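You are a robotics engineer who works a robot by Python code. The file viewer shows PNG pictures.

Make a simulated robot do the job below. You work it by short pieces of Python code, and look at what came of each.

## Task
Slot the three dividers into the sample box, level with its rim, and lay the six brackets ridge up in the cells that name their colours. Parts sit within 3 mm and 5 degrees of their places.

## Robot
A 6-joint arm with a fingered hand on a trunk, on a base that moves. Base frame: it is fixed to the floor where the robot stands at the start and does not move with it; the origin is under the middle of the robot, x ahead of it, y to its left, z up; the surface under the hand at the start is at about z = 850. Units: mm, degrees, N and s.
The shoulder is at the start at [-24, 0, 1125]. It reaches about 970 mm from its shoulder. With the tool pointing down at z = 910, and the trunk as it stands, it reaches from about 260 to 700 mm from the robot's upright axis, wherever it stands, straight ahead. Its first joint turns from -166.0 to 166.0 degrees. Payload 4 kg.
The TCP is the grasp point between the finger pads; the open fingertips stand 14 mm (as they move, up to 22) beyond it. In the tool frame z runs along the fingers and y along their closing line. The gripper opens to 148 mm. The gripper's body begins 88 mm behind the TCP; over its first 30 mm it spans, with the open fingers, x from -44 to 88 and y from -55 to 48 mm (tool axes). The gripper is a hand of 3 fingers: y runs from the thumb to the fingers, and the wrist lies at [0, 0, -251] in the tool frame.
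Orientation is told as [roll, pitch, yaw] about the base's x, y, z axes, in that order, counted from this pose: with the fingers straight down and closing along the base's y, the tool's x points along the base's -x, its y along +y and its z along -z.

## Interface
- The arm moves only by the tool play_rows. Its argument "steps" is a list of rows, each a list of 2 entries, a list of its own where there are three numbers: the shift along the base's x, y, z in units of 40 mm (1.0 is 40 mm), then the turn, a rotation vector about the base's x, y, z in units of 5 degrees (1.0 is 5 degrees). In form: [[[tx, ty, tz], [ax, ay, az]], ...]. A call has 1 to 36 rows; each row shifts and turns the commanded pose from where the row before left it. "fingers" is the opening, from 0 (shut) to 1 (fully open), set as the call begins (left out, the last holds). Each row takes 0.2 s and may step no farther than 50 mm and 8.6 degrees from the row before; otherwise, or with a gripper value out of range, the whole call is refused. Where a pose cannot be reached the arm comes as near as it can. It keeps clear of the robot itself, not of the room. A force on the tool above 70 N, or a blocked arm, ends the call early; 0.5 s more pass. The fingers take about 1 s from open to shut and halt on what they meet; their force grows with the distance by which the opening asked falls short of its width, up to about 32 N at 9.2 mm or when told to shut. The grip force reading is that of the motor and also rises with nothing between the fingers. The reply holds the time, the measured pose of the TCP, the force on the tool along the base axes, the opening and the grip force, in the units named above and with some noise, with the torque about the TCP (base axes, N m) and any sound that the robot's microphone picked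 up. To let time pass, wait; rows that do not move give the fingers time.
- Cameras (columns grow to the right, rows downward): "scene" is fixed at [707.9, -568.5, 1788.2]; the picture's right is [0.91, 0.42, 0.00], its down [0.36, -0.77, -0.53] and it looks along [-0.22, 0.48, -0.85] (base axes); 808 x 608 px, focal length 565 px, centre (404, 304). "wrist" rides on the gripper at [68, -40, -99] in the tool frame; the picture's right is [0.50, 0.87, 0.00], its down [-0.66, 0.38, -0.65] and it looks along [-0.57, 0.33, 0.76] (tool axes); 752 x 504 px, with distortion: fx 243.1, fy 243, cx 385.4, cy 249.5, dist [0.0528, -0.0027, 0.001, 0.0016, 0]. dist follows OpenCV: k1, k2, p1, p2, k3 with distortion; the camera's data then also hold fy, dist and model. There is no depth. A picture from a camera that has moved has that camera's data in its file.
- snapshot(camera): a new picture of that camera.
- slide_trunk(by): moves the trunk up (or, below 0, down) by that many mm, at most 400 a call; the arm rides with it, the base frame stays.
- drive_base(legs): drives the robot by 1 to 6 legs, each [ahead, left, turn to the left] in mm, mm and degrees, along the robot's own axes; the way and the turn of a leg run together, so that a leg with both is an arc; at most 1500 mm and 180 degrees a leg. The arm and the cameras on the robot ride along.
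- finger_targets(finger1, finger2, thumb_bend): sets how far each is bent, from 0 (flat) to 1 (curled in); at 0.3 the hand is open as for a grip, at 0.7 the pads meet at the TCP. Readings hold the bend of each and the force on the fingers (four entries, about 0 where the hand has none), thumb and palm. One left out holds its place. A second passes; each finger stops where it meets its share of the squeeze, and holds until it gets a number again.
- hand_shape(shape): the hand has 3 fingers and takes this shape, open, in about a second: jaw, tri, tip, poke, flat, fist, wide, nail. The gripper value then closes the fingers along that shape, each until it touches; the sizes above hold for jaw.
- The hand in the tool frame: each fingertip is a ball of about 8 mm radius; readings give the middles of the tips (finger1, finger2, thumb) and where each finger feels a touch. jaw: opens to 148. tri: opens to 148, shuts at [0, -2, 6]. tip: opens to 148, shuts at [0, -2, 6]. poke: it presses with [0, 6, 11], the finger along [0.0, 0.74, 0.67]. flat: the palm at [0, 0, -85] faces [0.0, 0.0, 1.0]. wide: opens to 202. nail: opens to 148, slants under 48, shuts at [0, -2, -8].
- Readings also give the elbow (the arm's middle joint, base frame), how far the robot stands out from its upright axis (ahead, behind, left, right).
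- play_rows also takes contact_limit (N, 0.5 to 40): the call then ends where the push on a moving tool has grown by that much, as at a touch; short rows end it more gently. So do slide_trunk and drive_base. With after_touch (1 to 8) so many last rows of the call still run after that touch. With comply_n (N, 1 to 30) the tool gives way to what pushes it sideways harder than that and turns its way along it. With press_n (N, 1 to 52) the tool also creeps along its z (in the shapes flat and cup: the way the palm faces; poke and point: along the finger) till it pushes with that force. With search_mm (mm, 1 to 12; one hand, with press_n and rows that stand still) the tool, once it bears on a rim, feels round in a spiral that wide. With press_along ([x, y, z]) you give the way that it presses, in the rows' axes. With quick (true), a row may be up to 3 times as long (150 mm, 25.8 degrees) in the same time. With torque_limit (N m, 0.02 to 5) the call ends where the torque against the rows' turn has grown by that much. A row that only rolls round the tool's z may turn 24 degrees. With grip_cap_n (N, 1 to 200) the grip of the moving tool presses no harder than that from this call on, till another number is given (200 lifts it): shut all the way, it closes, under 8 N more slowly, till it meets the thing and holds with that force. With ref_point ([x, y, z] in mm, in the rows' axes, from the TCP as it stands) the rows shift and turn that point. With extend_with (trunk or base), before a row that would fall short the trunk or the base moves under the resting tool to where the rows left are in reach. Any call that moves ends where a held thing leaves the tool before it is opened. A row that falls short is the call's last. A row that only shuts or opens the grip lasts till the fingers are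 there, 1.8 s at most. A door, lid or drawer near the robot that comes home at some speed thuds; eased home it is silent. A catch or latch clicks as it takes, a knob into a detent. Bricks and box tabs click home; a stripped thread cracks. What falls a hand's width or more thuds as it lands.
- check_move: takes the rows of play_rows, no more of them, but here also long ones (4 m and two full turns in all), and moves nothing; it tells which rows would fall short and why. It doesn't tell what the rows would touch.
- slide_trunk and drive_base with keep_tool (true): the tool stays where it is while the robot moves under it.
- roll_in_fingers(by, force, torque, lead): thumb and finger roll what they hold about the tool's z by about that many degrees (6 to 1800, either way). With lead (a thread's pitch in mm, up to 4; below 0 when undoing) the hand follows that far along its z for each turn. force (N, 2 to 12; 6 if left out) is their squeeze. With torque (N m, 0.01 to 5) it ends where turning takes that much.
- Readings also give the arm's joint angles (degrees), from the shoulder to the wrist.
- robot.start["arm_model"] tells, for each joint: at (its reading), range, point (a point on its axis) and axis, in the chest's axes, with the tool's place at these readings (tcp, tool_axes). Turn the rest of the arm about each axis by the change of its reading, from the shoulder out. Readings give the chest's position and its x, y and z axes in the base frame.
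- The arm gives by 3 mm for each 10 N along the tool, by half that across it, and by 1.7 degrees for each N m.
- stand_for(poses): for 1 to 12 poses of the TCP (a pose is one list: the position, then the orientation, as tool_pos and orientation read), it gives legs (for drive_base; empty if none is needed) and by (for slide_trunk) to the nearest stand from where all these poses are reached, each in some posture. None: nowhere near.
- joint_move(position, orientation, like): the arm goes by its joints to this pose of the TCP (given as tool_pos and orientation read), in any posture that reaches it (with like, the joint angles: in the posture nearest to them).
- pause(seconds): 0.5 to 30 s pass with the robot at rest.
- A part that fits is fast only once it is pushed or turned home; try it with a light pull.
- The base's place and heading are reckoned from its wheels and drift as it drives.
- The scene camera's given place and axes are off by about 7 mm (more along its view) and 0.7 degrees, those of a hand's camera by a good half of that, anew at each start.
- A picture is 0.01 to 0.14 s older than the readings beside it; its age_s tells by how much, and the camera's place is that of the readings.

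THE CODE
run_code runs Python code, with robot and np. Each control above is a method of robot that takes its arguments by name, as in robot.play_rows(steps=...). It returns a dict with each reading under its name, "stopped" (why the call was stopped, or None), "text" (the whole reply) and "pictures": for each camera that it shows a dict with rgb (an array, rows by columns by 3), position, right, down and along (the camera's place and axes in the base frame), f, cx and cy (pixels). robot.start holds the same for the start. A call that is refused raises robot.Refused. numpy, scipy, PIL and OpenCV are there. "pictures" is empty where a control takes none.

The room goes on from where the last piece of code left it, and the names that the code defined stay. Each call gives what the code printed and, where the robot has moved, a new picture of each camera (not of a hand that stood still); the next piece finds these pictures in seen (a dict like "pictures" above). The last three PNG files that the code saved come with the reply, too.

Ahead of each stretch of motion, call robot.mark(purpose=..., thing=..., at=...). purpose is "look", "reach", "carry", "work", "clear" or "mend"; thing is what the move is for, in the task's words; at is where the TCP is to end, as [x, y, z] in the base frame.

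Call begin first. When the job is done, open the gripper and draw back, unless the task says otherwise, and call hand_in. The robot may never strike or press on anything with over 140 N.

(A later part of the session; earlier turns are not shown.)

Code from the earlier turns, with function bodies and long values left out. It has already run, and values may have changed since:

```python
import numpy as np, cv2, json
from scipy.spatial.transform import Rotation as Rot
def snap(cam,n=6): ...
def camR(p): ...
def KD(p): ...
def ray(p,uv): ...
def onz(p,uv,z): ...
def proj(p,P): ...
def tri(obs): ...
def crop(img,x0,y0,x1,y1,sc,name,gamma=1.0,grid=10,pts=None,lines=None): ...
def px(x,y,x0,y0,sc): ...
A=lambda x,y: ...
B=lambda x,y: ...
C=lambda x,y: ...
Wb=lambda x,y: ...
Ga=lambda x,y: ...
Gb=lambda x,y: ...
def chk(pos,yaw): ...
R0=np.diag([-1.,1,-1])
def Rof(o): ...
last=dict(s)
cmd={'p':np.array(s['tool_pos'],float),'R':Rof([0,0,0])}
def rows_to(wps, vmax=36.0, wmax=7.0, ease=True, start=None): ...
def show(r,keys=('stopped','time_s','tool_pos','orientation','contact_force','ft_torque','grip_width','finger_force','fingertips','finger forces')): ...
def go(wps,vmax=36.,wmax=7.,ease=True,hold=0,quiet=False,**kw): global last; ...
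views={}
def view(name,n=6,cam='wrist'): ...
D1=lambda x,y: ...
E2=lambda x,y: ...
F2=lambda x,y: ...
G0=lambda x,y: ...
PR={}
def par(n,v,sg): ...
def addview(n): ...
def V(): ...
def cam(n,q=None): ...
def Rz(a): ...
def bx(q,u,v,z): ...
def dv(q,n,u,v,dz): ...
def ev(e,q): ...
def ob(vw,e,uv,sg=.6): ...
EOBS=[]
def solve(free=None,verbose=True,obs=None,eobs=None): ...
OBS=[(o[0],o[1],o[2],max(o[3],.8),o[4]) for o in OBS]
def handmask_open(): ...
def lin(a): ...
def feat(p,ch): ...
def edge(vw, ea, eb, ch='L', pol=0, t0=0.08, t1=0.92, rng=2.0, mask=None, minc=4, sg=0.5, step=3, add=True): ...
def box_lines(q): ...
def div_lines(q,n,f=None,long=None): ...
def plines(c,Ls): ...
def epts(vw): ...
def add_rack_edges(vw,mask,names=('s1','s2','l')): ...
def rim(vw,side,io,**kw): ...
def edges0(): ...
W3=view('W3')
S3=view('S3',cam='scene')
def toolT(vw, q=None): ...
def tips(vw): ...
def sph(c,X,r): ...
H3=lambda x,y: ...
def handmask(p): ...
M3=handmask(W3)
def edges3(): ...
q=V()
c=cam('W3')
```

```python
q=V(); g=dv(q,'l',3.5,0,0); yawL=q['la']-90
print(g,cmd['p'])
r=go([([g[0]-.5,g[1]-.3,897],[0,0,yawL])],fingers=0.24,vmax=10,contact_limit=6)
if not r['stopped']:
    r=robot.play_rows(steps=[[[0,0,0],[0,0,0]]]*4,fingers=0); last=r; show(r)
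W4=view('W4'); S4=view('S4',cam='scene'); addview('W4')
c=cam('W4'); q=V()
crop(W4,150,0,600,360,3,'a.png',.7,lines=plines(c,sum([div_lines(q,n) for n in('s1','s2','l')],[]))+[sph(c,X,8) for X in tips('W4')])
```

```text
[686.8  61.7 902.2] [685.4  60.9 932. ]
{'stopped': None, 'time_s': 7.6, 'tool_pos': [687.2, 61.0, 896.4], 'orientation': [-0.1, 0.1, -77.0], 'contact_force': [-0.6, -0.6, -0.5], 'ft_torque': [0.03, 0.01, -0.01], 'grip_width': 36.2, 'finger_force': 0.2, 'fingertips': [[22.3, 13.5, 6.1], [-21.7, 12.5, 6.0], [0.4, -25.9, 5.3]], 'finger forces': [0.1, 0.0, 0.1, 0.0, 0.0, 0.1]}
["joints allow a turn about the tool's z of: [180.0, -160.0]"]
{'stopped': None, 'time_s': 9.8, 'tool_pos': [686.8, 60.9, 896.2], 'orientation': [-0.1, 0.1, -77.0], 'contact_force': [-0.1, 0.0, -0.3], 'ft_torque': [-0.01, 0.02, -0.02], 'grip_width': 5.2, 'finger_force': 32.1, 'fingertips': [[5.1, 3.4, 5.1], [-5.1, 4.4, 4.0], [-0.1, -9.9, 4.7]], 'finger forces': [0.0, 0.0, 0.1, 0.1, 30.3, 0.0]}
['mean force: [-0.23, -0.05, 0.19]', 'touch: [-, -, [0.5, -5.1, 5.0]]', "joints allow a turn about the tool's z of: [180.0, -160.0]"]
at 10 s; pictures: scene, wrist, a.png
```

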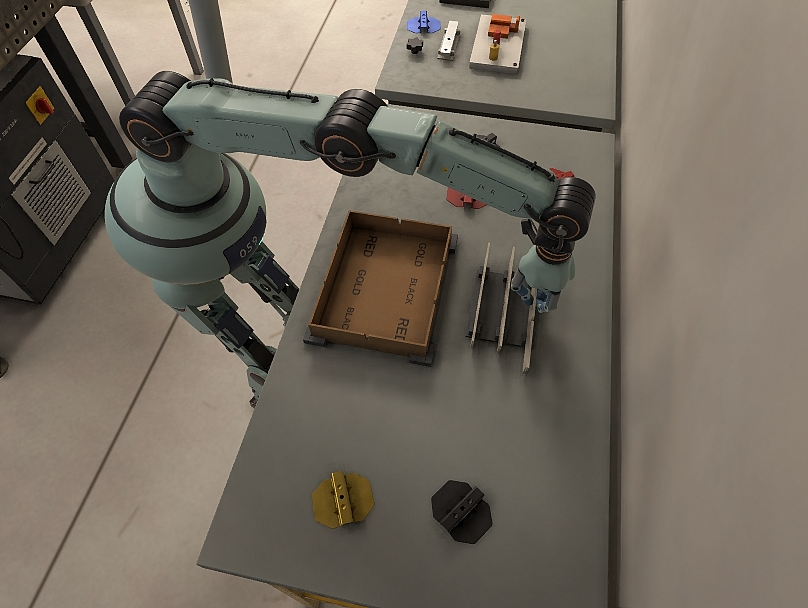

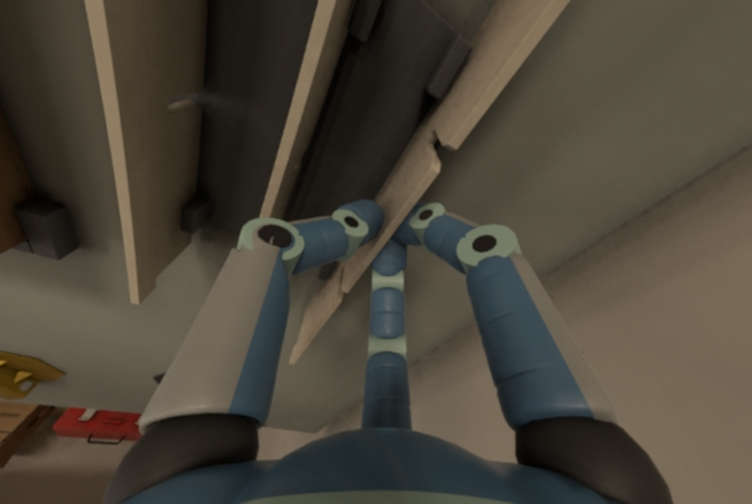

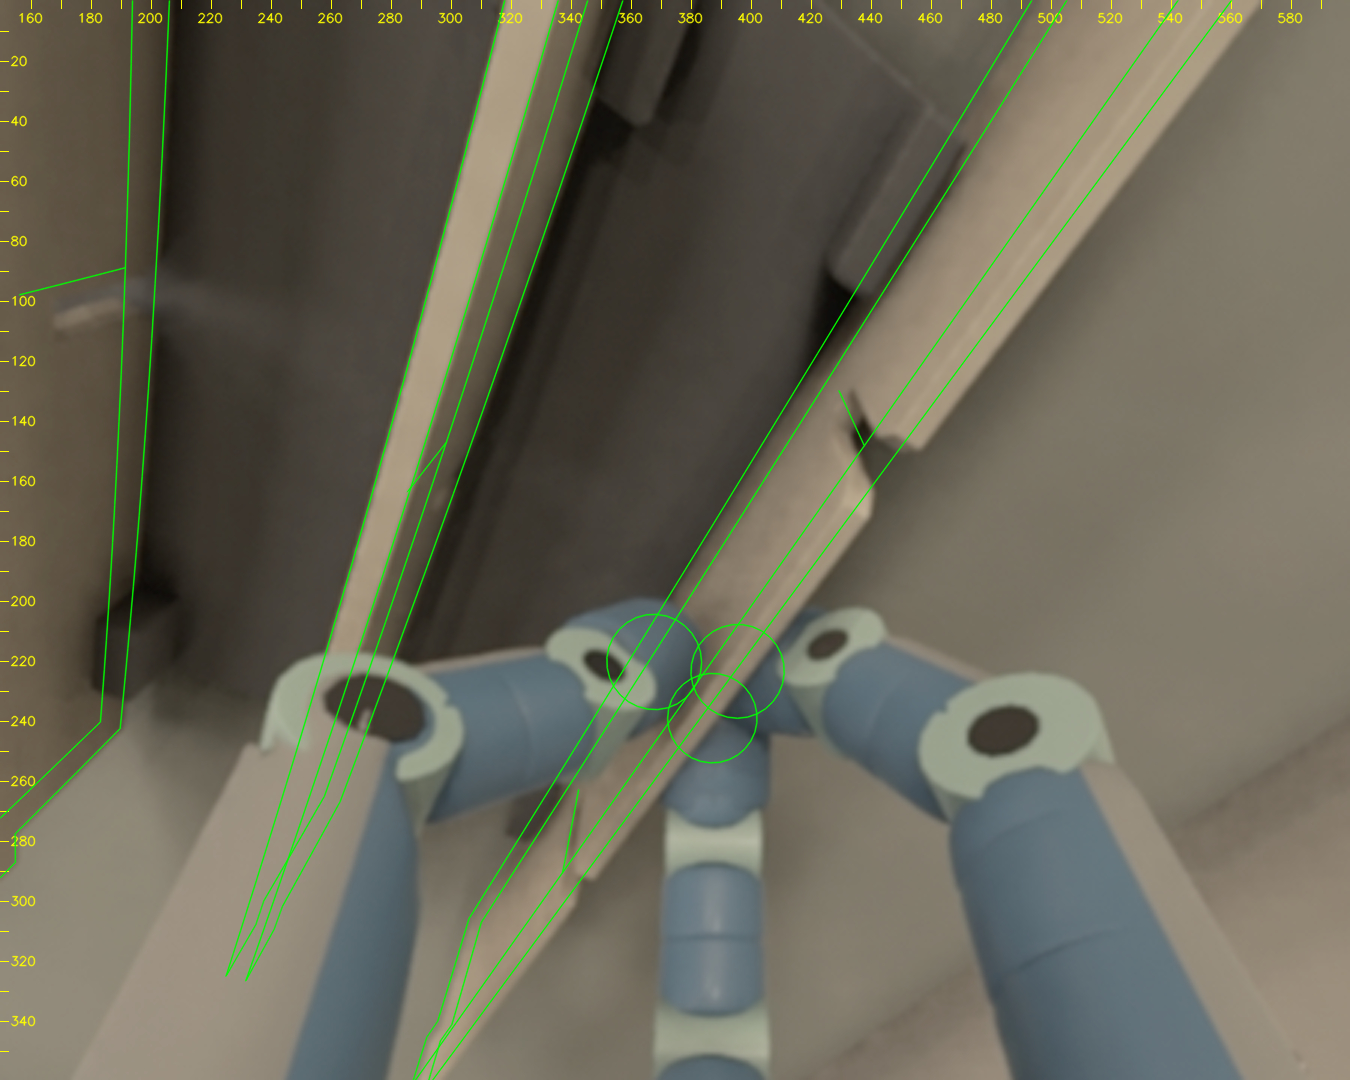

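```python
q=V(); tgt=bx(q,3.0,0,962); yawB=q['bth']-90
robot.mark(purpose='carry',thing='long divider',at=[tgt[0],tgt[1],895])
p0=cmd['p'].copy()
rows=rows_to([([p0[0],p0[1],925],[0,0,yawL])],vmax=10,ease=False)
rows[0][0][2]*=.5; rows[-1][0][2]+=rows[0][0][2]
rows+=rows_to([([p0[0]-3,p0[1]-1,962],[0,0,yawL]),([p0[0]-40,p0[1]-9,975],[0,0,yawL]),([tgt[0]+40,tgt[1]+9,972],[0,0,yawB]),(tgt,[0,0,yawB])],vmax=28,start=([p0[0],p0[1],925],[0,0,yawL]))
r=robot.play_rows(steps=rows); last=r; show(r)
cmd['p']=tgt.copy(); cmd['R']=Rof([0,0,yawB])
W5=view('W5'); S5=view('S5',cam='scene'); addview('W5')
c=cam('W5'); q=V()
crop(W5,0,0,752,504,2,'a.png',.7,grid=50,lines=plines(c,box_lines(q)))
crop(S5,300,150,480,375,6,'b.png',.7)
```

```text
{'stopped': None, 'time_s': 13.6, 'tool_pos': [405.0, -3.0, 961.9], 'orientation': [0.2, 0.2, -77.0], 'contact_force': [-0.3, 0.4, -0.7], 'ft_torque': [-0.01, 0.02, -0.01], 'grip_width': 5.1, 'finger_force': 31.8, 'fingertips': [[5.1, 3.4, 5.1], [-4.1, 4.4, 2.4], [0.3, -9.4, 5.4]], 'finger forces': [0.0, 0.0, 0.0, 0.1, 29.2, 0.0]}
['touch: [-, -, [0.2, -4.9, 5.0]]', "joints allow a turn about the tool's z of: [180.0, -160.0]"]
at 14 s; pictures: scene, wrist, a.png, b.png
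```

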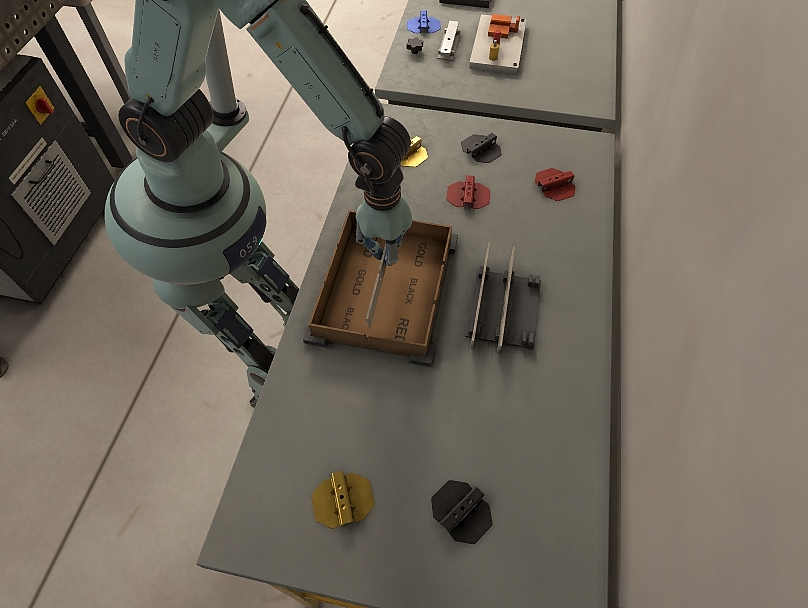

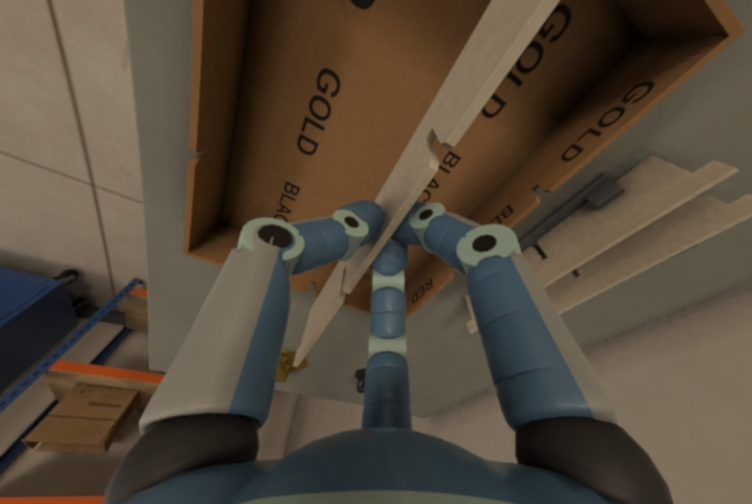

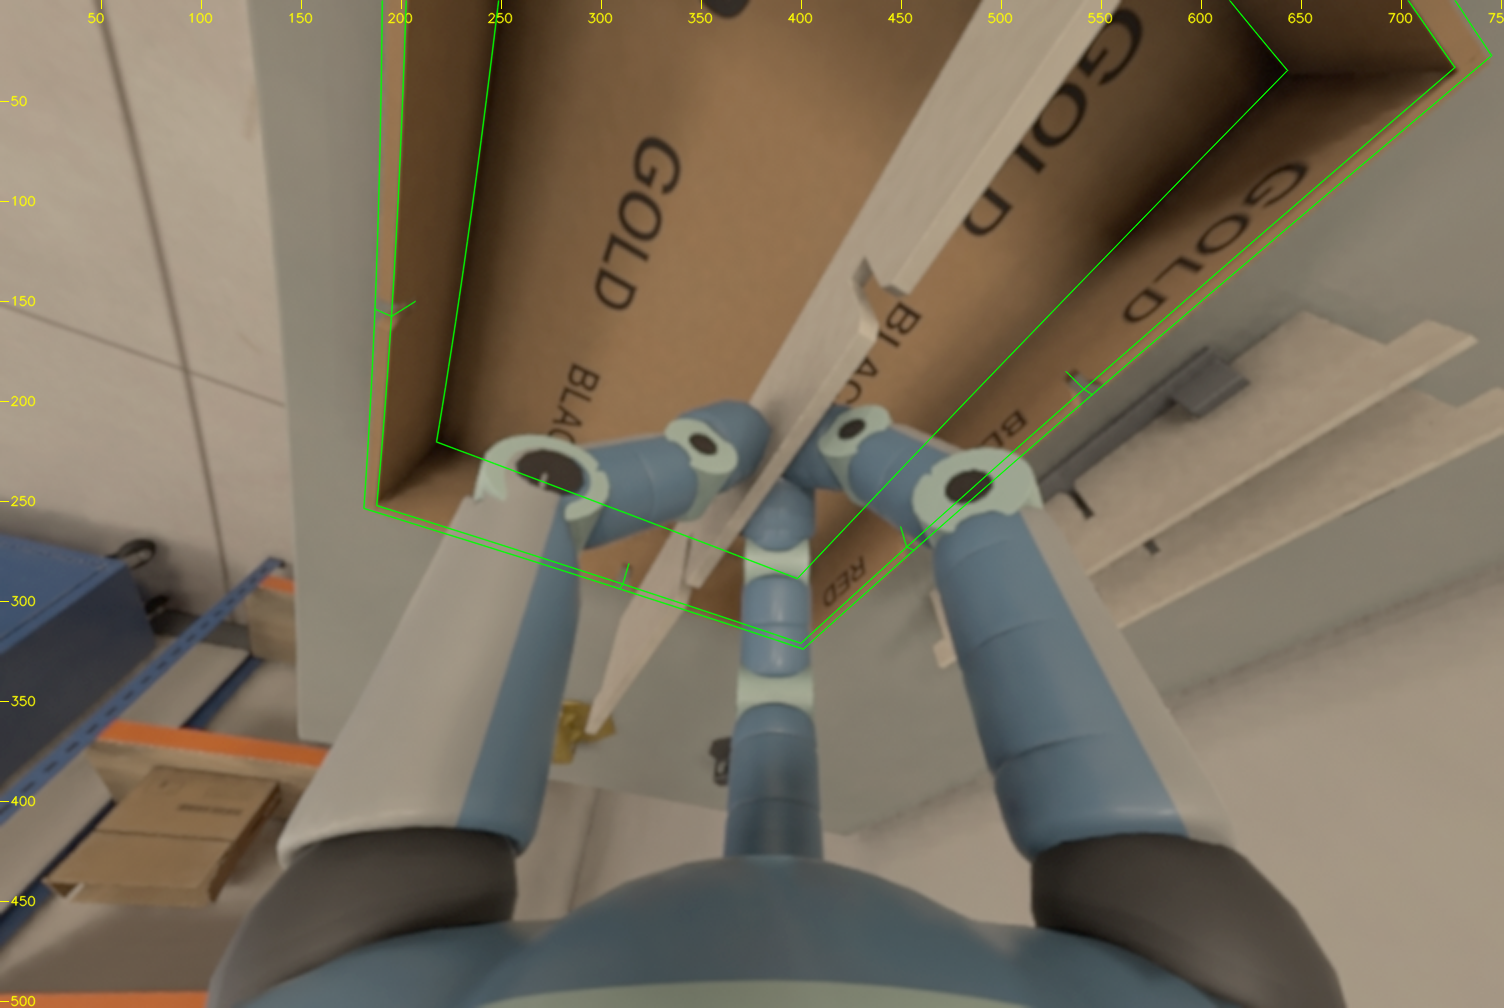

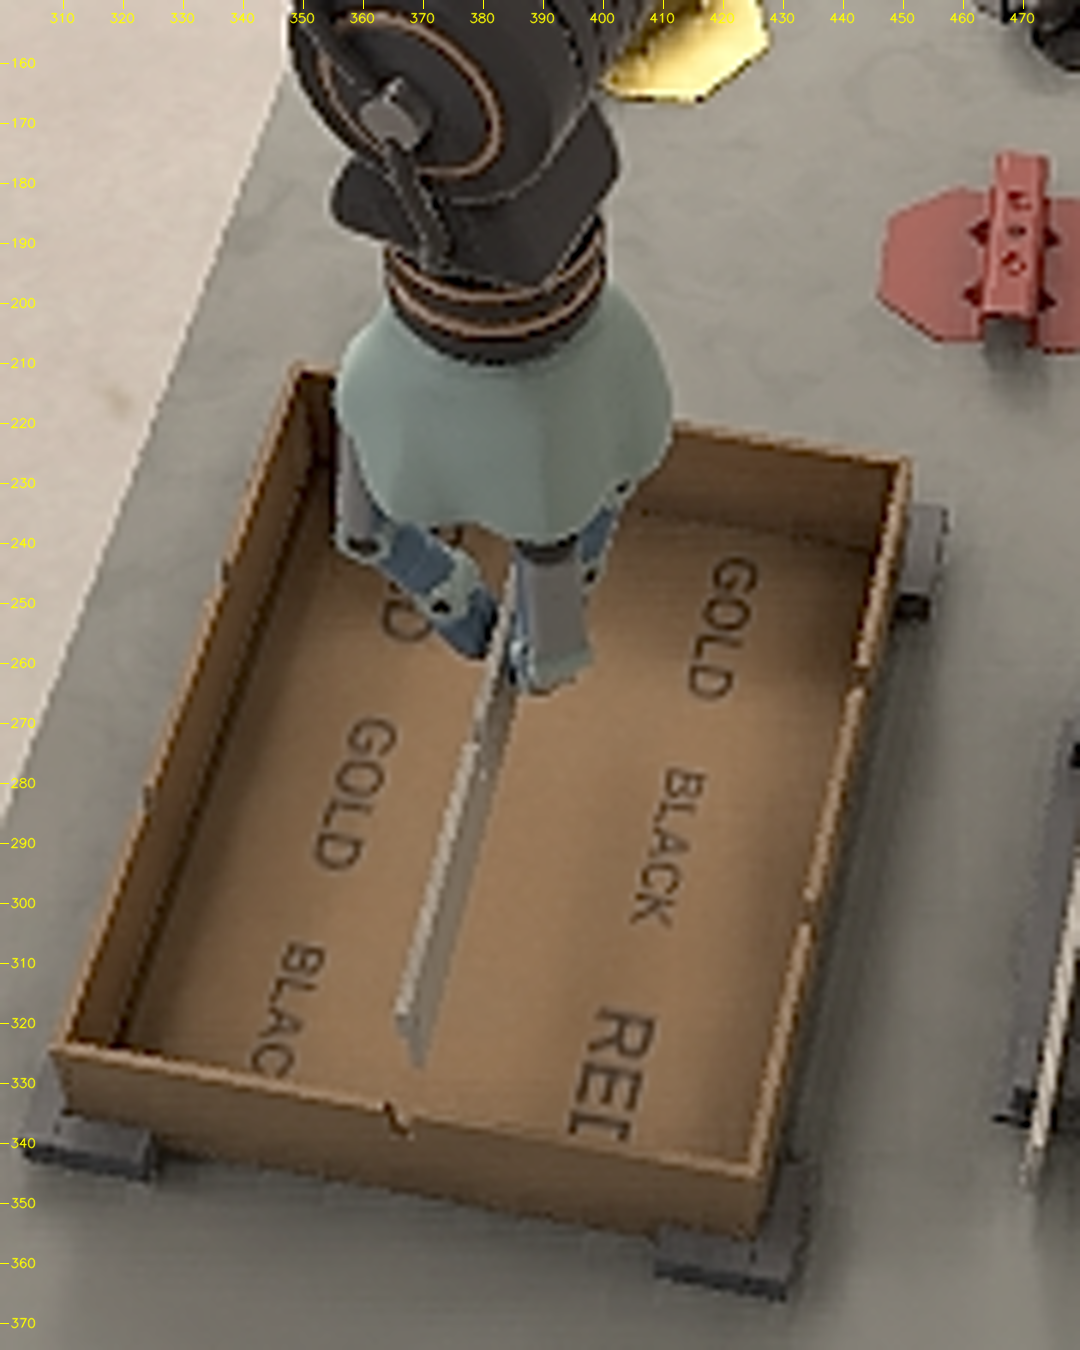

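```python
crop(W5,270,230,400,380,9,'a.png',.7)
crop(W5,380,0,580,200,6,'b.png',.7)
crop(S5,350,240,400,345,12,'c.png',.7)
```

```text
at 14 s; pictures: a.png, b.png, c.png
```

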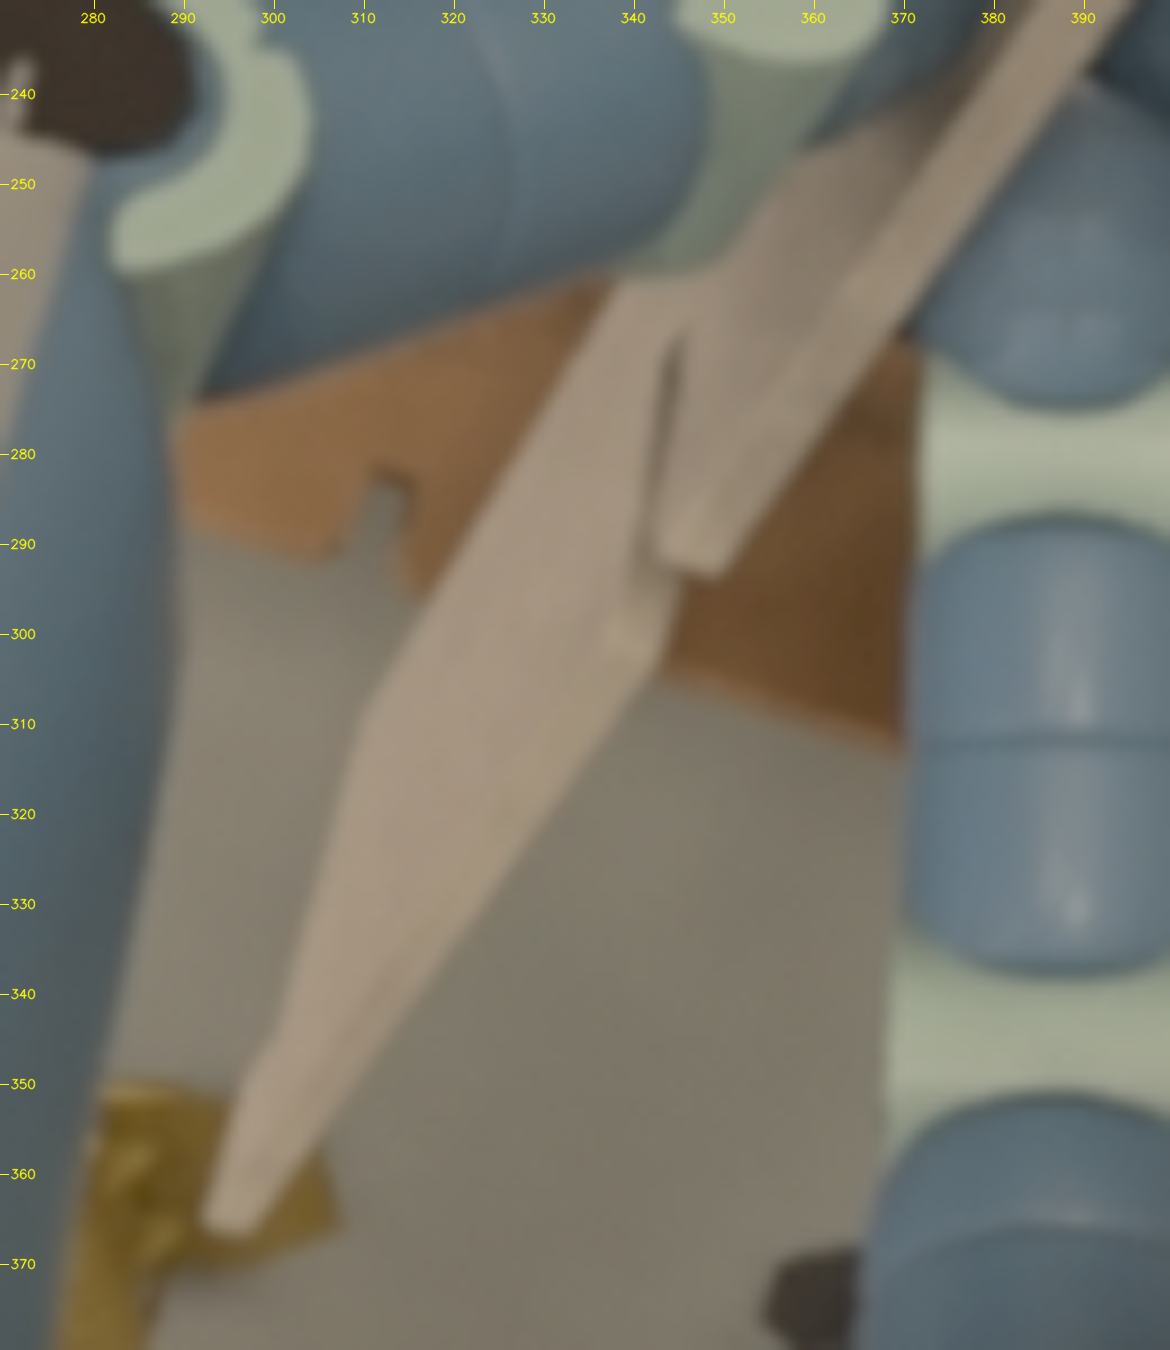

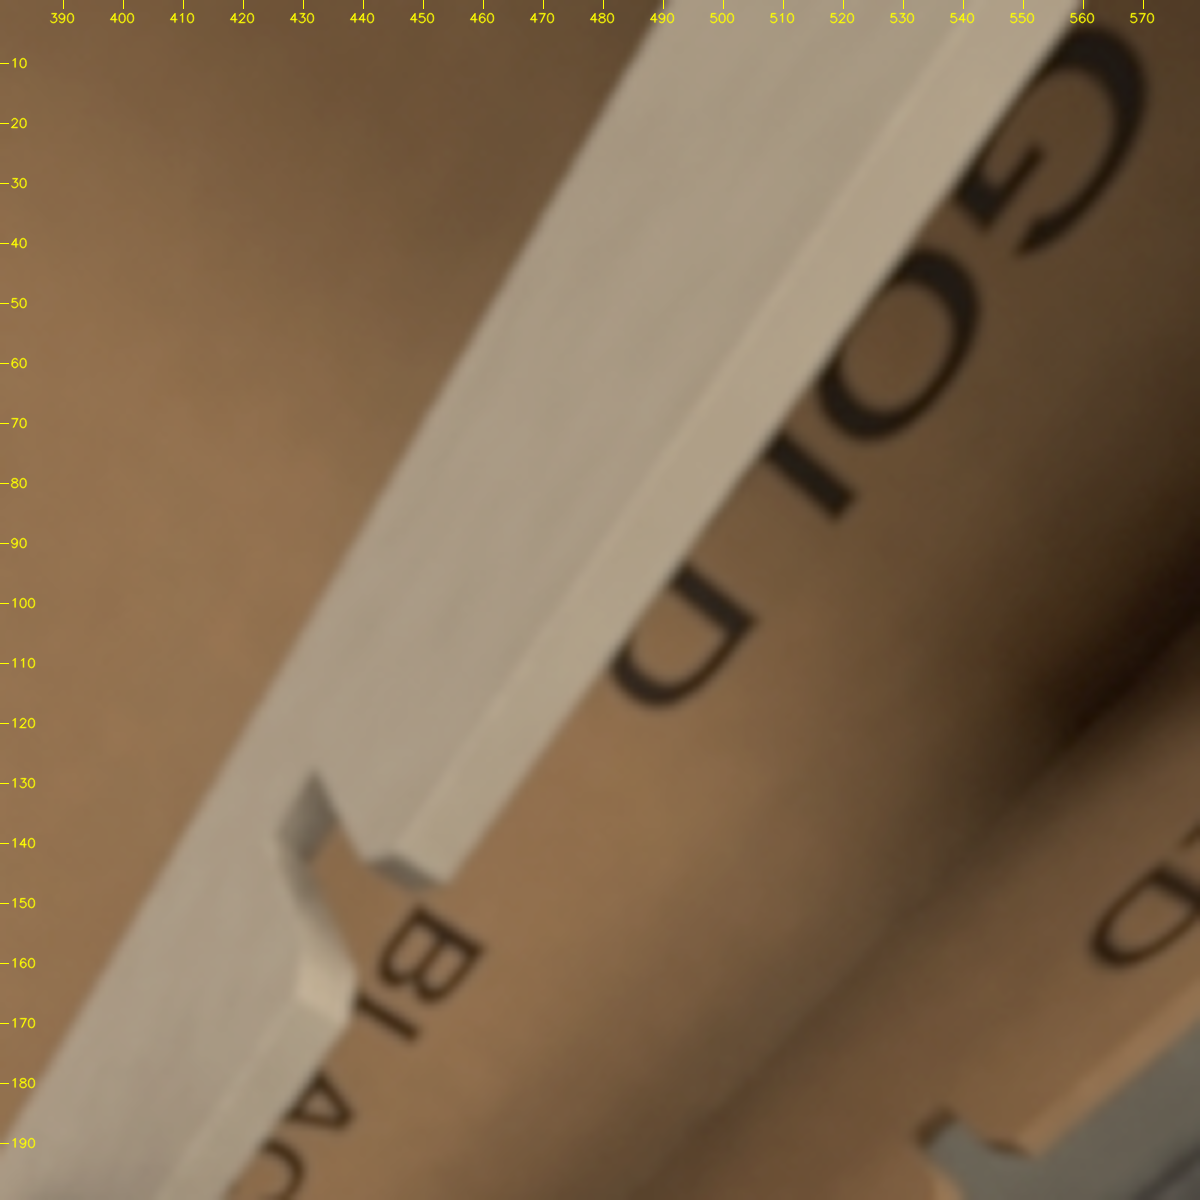

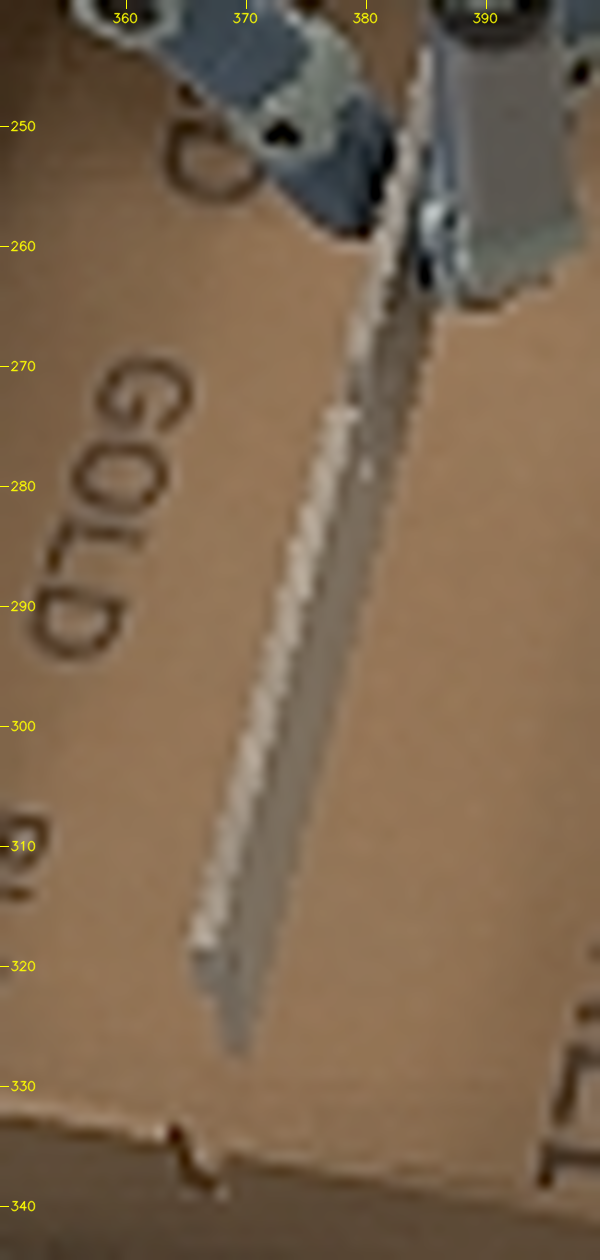

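```python
def hd(q,n,u,v,dz):
    R=Rot.from_rotvec([q[n+'ru'],q[n+'rv'],q[n+'rz']],degrees=True).as_matrix()
    if n+'base' in HB: R=R@Rz(HB[n+'base'])
    w=R@[u,v,dz]+[q[n+'u'],q[n+'v'],q[n+'z']]
    return bx(q,w[0],w[1],w[2]+q['zr'])
HB={}
def ev(e,q): return eval(e,{'bx':lambda *a:bx(q,*a),'dv':lambda *a:dv(q,*a),'hd':lambda *a:hd(q,*a),'np':np},{k:v for k,v in q.items() if k!='bx'})
def addheld(n,u,v,z,base=0):
    par(n+'u',u,10);par(n+'v',v,10);par(n+'z',z,10)
    for k in('ru','rv','rz'): par(n+k,0,5)
    HB[n+'base']=base
addheld('h5',0,0,66); par('sw',2.7,.7); par('mw',5.5,1.5)
for n in ('W4','W5'):
    for k in 'xyz': PR[n+'t'+k][2]=.5; PR[n+'r'+k][2]=.12
a_=lambda x,y:px(x,y,270,230,9); b_=lambda x,y:px(x,y,380,0,6); c_=lambda x,y:px(x,y,350,240,12)
for e,uv in {'-t/2,-Ll,0':a_(200,1229),'t/2,-Ll,0':a_(250,1238),'-t/2,-Bl,-H':a_(365,710),'-t/2,nv+sw,-sd':b_(315,765),'-t/2,nv-sw,-sd':b_(276,833),
  't/2,nv+mw,0':b_(448,881),'-t/2,nv+mw,0':b_(392,853),'t/2,nv-mw,0':b_(347,1028),'-t/2,nv-mw,0':b_(295,1000),'t/2,-nv+mw,0':a_(720,577),'t/2,-nv-mw,0':a_(655,675),'-t/2,-nv+sw,-sd':a_(686,325)}.items(): ob('W5',f"hd('h5',{e})",uv,.7)
for e,uv in {'0,-Ll,0':c_(203,947),'0,-Bl,-H':c_(238,1055),'0,-nv,0':c_(352,388)}.items(): ob('S5',f"hd('h5',{e})",uv,.7)
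ob('W5','bx(0,-Lo+tw,zr-nd)',a_(392,466),.8); ob('W5','bx(0,-Lo,zr)',a_(365,585),1.); ob('W5','bx(Wo-tw,nv,zr-nd)',b_(930,1122),1.)
ob('W5','bx(Wo-tw,Lo-tw,zr)',px(1455,69,0,0,2),1.5)
def handmask2(p):
    a=cv2.GaussianBlur(p['rgb'],(0,0),1).astype(float)
    m=((a[...,2]>a[...,0]*1.08+2)|((a[...,1]>a[...,0]*1.04)&(a[...,1]>80))).astype(np.uint8)
    for poly in ([(236,217),(300,217),(305,260),(288,280),(290,330),(265,430),(138,430),(225,260)],[(455,222),(522,225),(530,262),(622,425),(510,430),(468,290)],[(0,430),(752,430),(752,504),(0,504)]):
        cv2.fillPoly(m,[np.array(poly,np.int32)],1)
    m=cv2.morphologyEx(m,cv2.MORPH_CLOSE,np.ones((5,5),np.uint8))
    return cv2.dilate(m,np.ones((9,9),np.uint8))
M5=handmask2(W5)
solve(free=[k for k in PR if k.startswith('h5') or k.startswith('W5')or k in('sw','mw')])
def polymask(m,c,P,d=5):
    mm=np.zeros_like(m); cv2.fillPoly(mm,[cv2.convexHull(np.round(np.clip(proj(c,P),-2000,2000)).astype(np.int32))],1)
    return m|cv2.dilate(mm,np.ones((2*d+1,2*d+1),np.uint8))
def heldpts(n,long,vmax=90):
    q=V(); Lh=q['Ll'] if long else q['Ls']
    return [hd(q,n,u,v,z) for u in(-2,2) for v in(-Lh,min(Lh,vmax)) for z in(0,-q['H'])]
def edges5():
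    m=polymask(M5,cam('W5'),heldpts('h5',True))
    rim('W5','near','o',ch='C',mask=m,t0=.02,t1=.98); rim('W5','near','i',mask=m); rim('W5','far','o',ch='C',mask=m,t1=.98); rim('W5','R','o',ch='C',mask=m,t0=.02,t1=.98); rim('W5','L','o',ch='C',mask=m,t1=.99);rim('W5','L','i',mask=m,t1=.99)
    edge('W5',"hd('h5',t/2,-Ll,0)","hd('h5',t/2,Ll,0)",mask=M5,t0=.02,minc=3)
    edge('W5',"hd('h5',-t/2,-Bl,-H)","hd('h5',-t/2,Bl,-H)",mask=M5,t0=.02,minc=3)
    edge('W5',"hd('h5',-t/2,-Bl,-H)","hd('h5',-t/2,-Bl,-th)",mask=M5,minc=3)
    edge('S5',"hd('h5',-t/2,-Ll,0)","hd('h5',-t/2,-20,0)",ch='C',rng=1.2,minc=3)
    edge('S5',"hd('h5',t/2,-Bl,-H)","hd('h5',t/2,-20,-H)",ch='C',rng=1.2,minc=3)
def edges4():
    m=handmask2(W4)
    for n in('s1','s2'):
        edge('W4',f"dv('{n}',t/2,-Ls,0)",f"dv('{n}',t/2,Ls,0)",mask=m,t0=.02,rng=3)
        edge('W4',f"dv('{n}',-t/2,-Ls,0)",f"dv('{n}',-t/2,Ls,0)",mask=m,t0=.02,rng=3)
for it in range(2):
    EOBS.clear(); edges0(); edges3(); edges4(); edges5(); solve(verbose=it==1)
q=V(); print({k:round(float(v),2) for k,v in q.items() if k[:2] in('W4','W5')})
c=cam('W5'); L5=box_lines(q)+div_lines(q,'h5',lambda *a:hd(q,'h5',*a),True)
crop(W5,170,0,580,380,4,'a.png',.7,lines=plines(c,L5))
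crop(S5,300,200,460,360,8,'b.png',.7,lines=plines(cam('S5'),L5))
```

```text
rms 0.2508143641189031
h5u=2.25(0.41), h5v=0.63(0.33), h5z=69.31(0.70), h5ru=0.65(0.27), h5rv=0.25(0.52), h5rz=1.48(0.16), sw=2.48(0.20), mw=4.88(0.13)
rms 0.23398437666668742
wtx=-0.24(0.76), wrx=-0.11(0.08), stx=0.91(3.33), srx=0.86(0.17), wty=1.94(2.09), wry=0.01(0.12), sty=-0.39(3.46), sry=-0.16(0.18), wtz=3.27(2.42), wrz=-0.22(0.13), stz=-6.06(3.38), srz=0.24(0.16), bx=400.52(0.74), by=-4.53(0.70), bth=12.96(0.16), Wo=110.10(0.26), Lo=143.04(0.33), tw=4.07(0.07), zr=901.25(3.13), zf=853.53(3.23), nv=46.93(0.22), nd=13.64(0.50), t=3.93(0.05), Ls=115.32(0.30), Ll=148.31(0.42), Bs=105.20(0.26), Bl=138.21(0.40), H=47.83(0.51), th=13.48(0.41), zt=902.18(3.12), sd=23.69(0.54), s1x=586.00(0.78), s1y=37.78(0.81), s1a=12.91(0.17), s2x=634.64(0.81), s2y=49.05(0.88), s2a=12.86(0.17), lx=683.40(0.88), ly=60.42(0.97), la=12.82(0.18), Rau=62.77(0.42), Rav=-66.91(0.58), Rbu=44.59(0.39), Rbv=-67.35(0.57), Lfu=47.05(0.67), Lfv=87.83(0.71), Lnu=-60.00(50.00), Lnv=-0.00(50.00), Rnu=-46.11(0.84), Rnv=122.21(1.07), h5u=2.32(0.34), h5v=0.52(0.37), h5z=68.52(0.64), h5ru=0.28(0.25), h5rv=0.22(0.24), h5rz=1.40(0.11), sw=2.48(0.21), mw=4.92(0.13)
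{'W4tx': 0.05, 'W4rx': -0.06, 'W4ty': 0.01, 'W4ry': 0.01, 'W4tz': 0.23, 'W4rz': -0.06, 'W5tx': -0.11, 'W5rx': -0.01, 'W5ty': -0.02, 'W5ry': 0.04, 'W5tz': -0.03, 'W5rz': 0.11}
at 14 s; pictures: a.png, b.png
```

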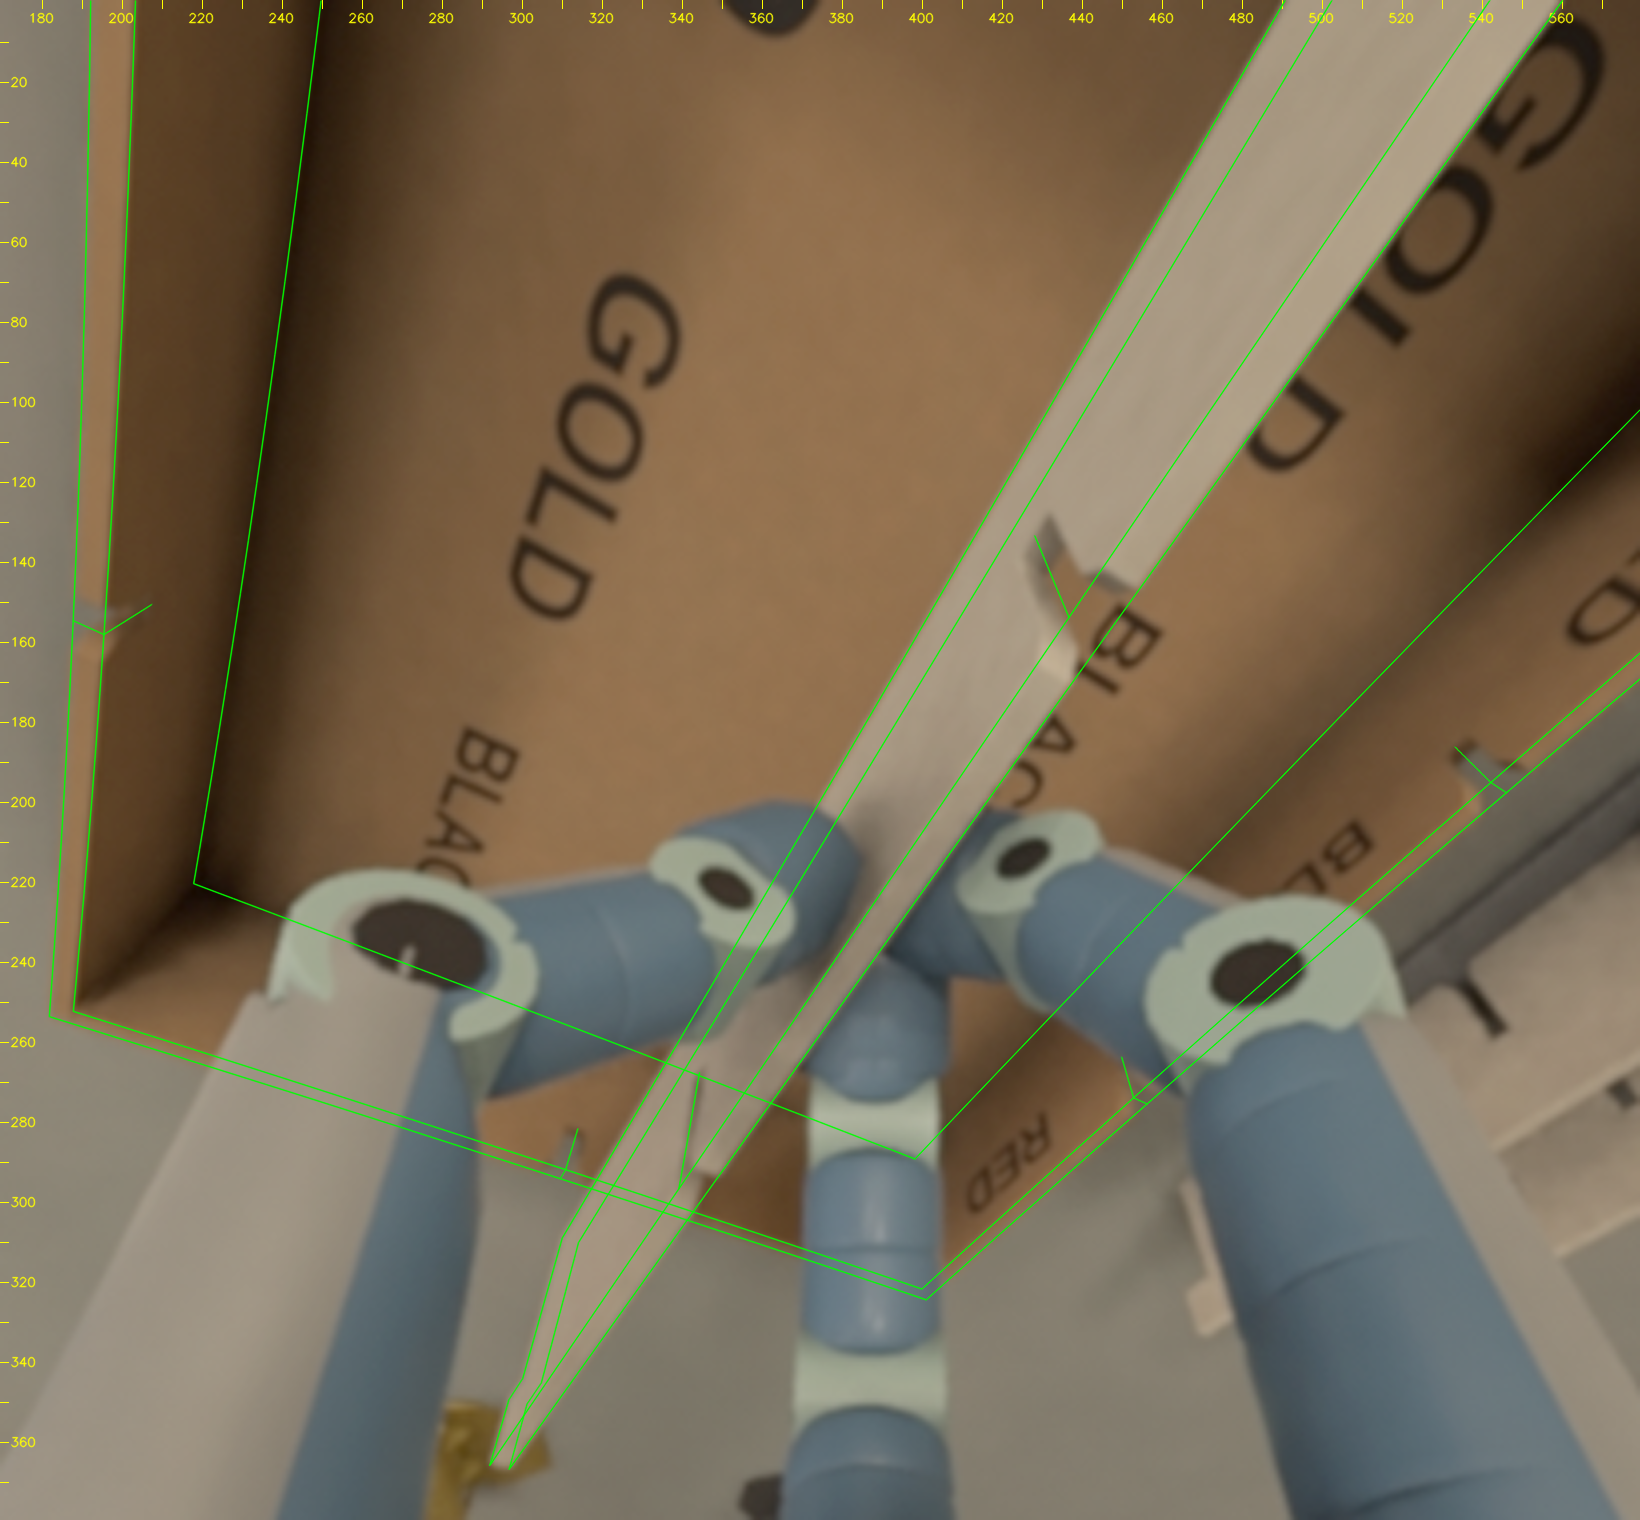

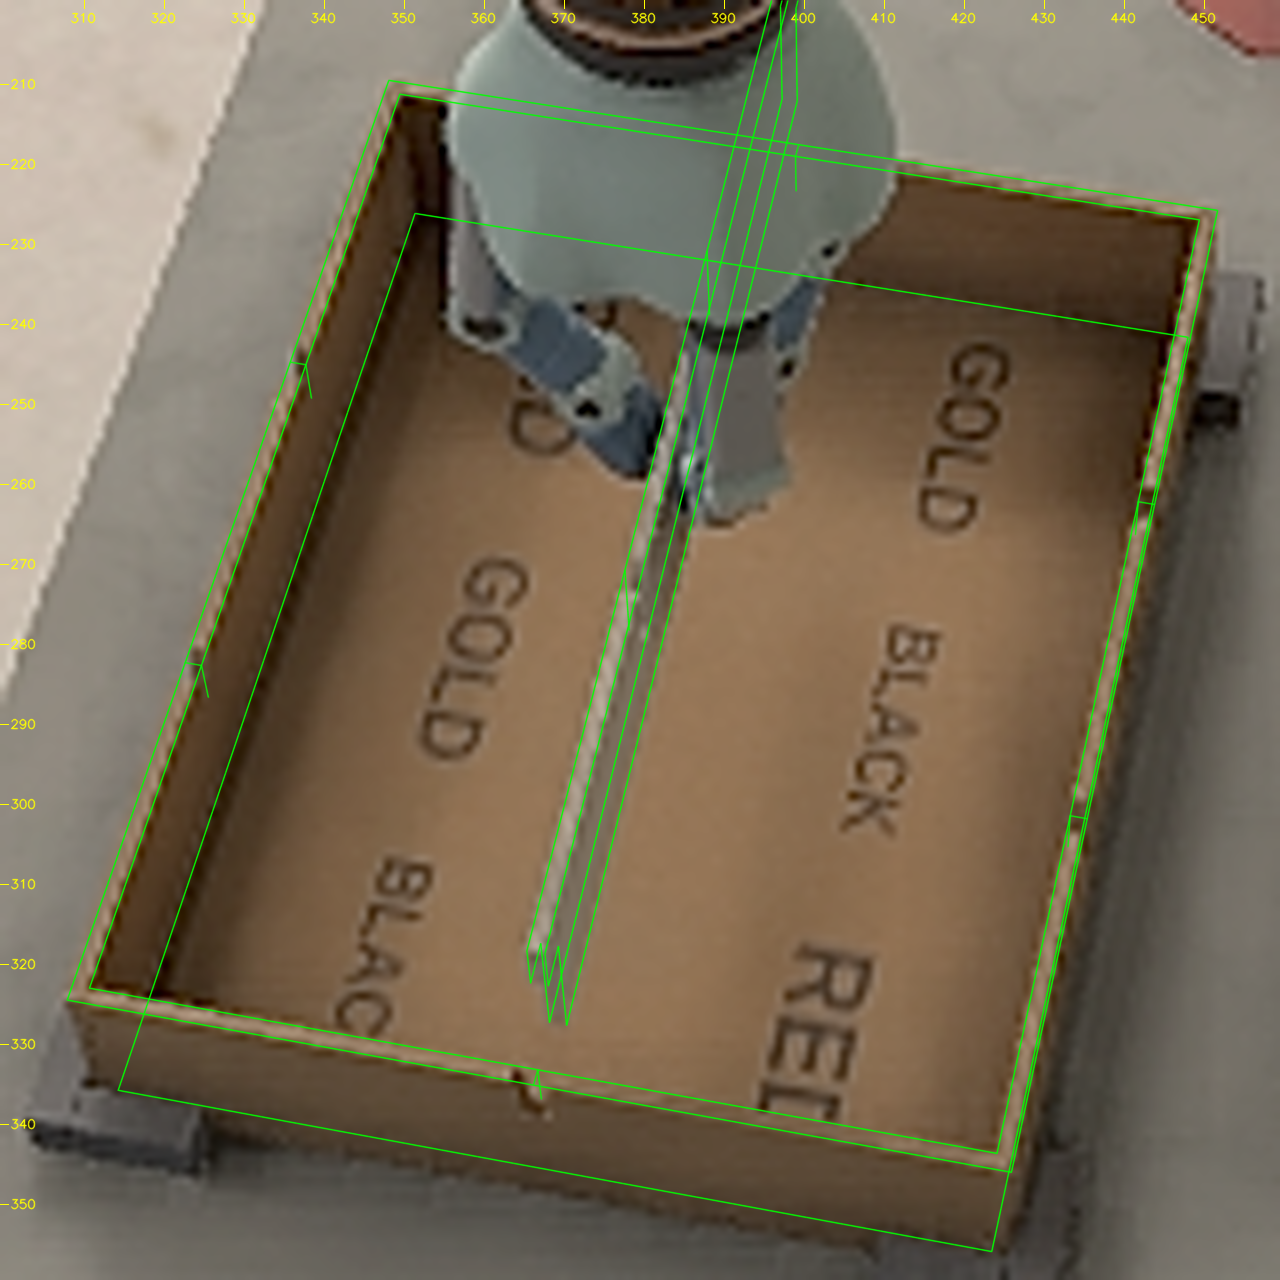

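```python
def heldT(n,q=None):
    q=q or V(); o=hd(q,n,0,0,0); R=np.array([hd(q,n,1,0,0)-o,hd(q,n,0,1,0)-o,hd(q,n,0,0,1)-o]).T; return R,o
def aim(n,u,v,z,tilt=1.):
    q=V(); R,o=heldT(n); Rd=Rz(q['bth'])@Rz(HB[n+'base']); od=bx(q,u,v,q['zr']+z)
    rv=Rot.from_matrix(Rd@R.T).as_rotvec(); rv[:2]*=tilt; dR=Rot.from_rotvec(rv)
    p=od+dR.apply(cmd['p']-o); o_=(dR*cmd['R']).as_euler('xyz',degrees=True)
    return p,o_
def carry_held(old,ovw,new,nvw):
    # first guess: the part stays fixed to the wrist camera
    q=V(); R,o=heldT(old); c0,c1=cam(ovw),cam(nvw); M=camR(c1)@camR(c0).T
    R=M@R; o=c1['position']+M@(o-c0['position'])
    w=Rz(-q['bth'])@(o-[q['bx'],q['by'],q['zr']]); addheld(new,*w,base=HB[old+'base'])
    rv=Rot.from_matrix(Rz(-q['bth'])@R@Rz(-HB[old+'base'])).as_rotvec(degrees=True)
    for k,v in zip(('ru','rv','rz'),rv): PR[new+k]=[v,v,.7]
    for k in 'uvz': PR[new+k][2]=1.
def addview(n):
    for k in 'xyz': par(n+'t'+k,0,.5);par(n+'r'+k,0,.12)
def hp(n): q=V(); print(n,{k:round(float(q[n+k]),2) for k in('u','v','z','ru','rv','rz')})
p,o=aim('h5',0,0,53,tilt=.7); print(p,o)
go([(p,o)],vmax=6)
W6=view('W6'); S6=view('S6',cam='scene'); addview('W6'); carry_held('h5','W5','h6','W6'); hp('h6')
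def long_edges(vw,sv,h,rng=2):
    M=handmask2(views[vw]); m=polymask(M,cam(vw),heldpts(h,True))
    rim(vw,'near','o',ch='C',mask=m,t0=.02,t1=.98); rim(vw,'near','i',mask=m); rim(vw,'far','o',ch='C',mask=m,t1=.98); rim(vw,'R','o',ch='C',mask=m,t0=.02,t1=.98); rim(vw,'L','o',ch='C',mask=m,t1=.99);rim(vw,'L','i',mask=m,t1=.99)
    E=lambda a,b,**k:edge(vw,f"hd('{h}',{a})",f"hd('{h}',{b})",mask=M,minc=3,rng=rng,**k)
    E('t/2,-Ll,0','t/2,Ll,0',t0=.02); E('-t/2,-Bl,-H','-t/2,Bl,-H',t0=.02); E('-t/2,-Bl,-H','-t/2,-Bl,-th')
    E('-t/2,nv+sw,-4','-t/2,nv+sw,-sd',step=1.5,t0=.15,t1=.85); E('t/2,nv-sw,-4','t/2,nv-sw,-sd',step=1.5,t0=.15,t1=.85,ch='C')
    E('-t/2,-nv+mw,0','t/2,-nv+mw,0',step=1,t0=.3,t1=.7,sg=.8); E('-t/2,-Ll,0','t/2,-Ll,0',step=1,t0=.3,t1=.7,sg=.8)
    edge(sv,f"hd('{h}',-t/2,-Ll,0)",f"hd('{h}',-t/2,-20,0)",ch='C',rng=1.2,minc=3)
    edge(sv,f"hd('{h}',t/2,-Bl,-H)",f"hd('{h}',t/2,-20,-H)",ch='C',rng=1.2,minc=3)
EALL=list(EOBS)
def local(vw,h,fn,n=3,extra=(),obs=[]):
    for it in range(n):
        EOBS.clear(); fn(); solve(free=[h+k for k in('u','v','z','ru','rv','rz')]+[vw+a+k for a in'tr' for k in'xyz']+list(extra),obs=obs,verbose=it==n-1)
    q=V(); print({k:round(float(v),2) for k,v in q.items() if k[:len(vw)]==vw and len(k)==len(vw)+2})
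local('W6','h6',lambda:long_edges('W6','S6','h6'))
q=V(); c=cam('W6'); L=box_lines(q)+div_lines(q,'h6',lambda *a:hd(q,'h6',*a),True)
crop(W6,160,0,600,380,3,'a.png',.7,lines=plines(c,L))
crop(W6,270,270,370,380,10,'b.png',.7)
```

```text
[401.   -4.5 946.5] [  0.2  -0.2 -78.4]
{'stopped': None, 'time_s': 15.0, 'tool_pos': [402.2, -5.2, 948.0], 'orientation': [0.1, -0.2, -78.4], 'contact_force': [0.0, -0.2, -0.3], 'ft_torque': [-0.03, -0.04, -0.01], 'grip_width': 5.1, 'finger_force': 32.1, 'fingertips': [[5.1, 3.4, 5.1], [-4.1, 4.4, 2.4], [0.3, -9.4, 5.4]], 'finger forces': [0.0, 0.1, 0.0, 0.0, 29.3, 0.0]}
['touch: [-, -, [0.3, -5.3, 4.8]]', "joints allow a turn about the tool's z of: [180.0, -160.0]"]
h6 {'u': -1.21, 'v': -0.73, 'z': 54.87, 'ru': -0.03, 'rv': 0.32, 'rz': 0.02}
rms 0.23937608327441498
h6u=-0.96(0.25), h6v=-0.52(0.39), h6z=53.25(0.49), h6ru=-0.09(0.24), h6rv=0.29(0.21), h6rz=0.01(0.10)
{'W6tx': 0.17, 'W6rx': 0.03, 'W6ty': 0.18, 'W6ry': 0.0, 'W6tz': -1.36, 'W6rz': 0.03}
at 15 s; pictures: scene, wrist, a.png, b.png
```

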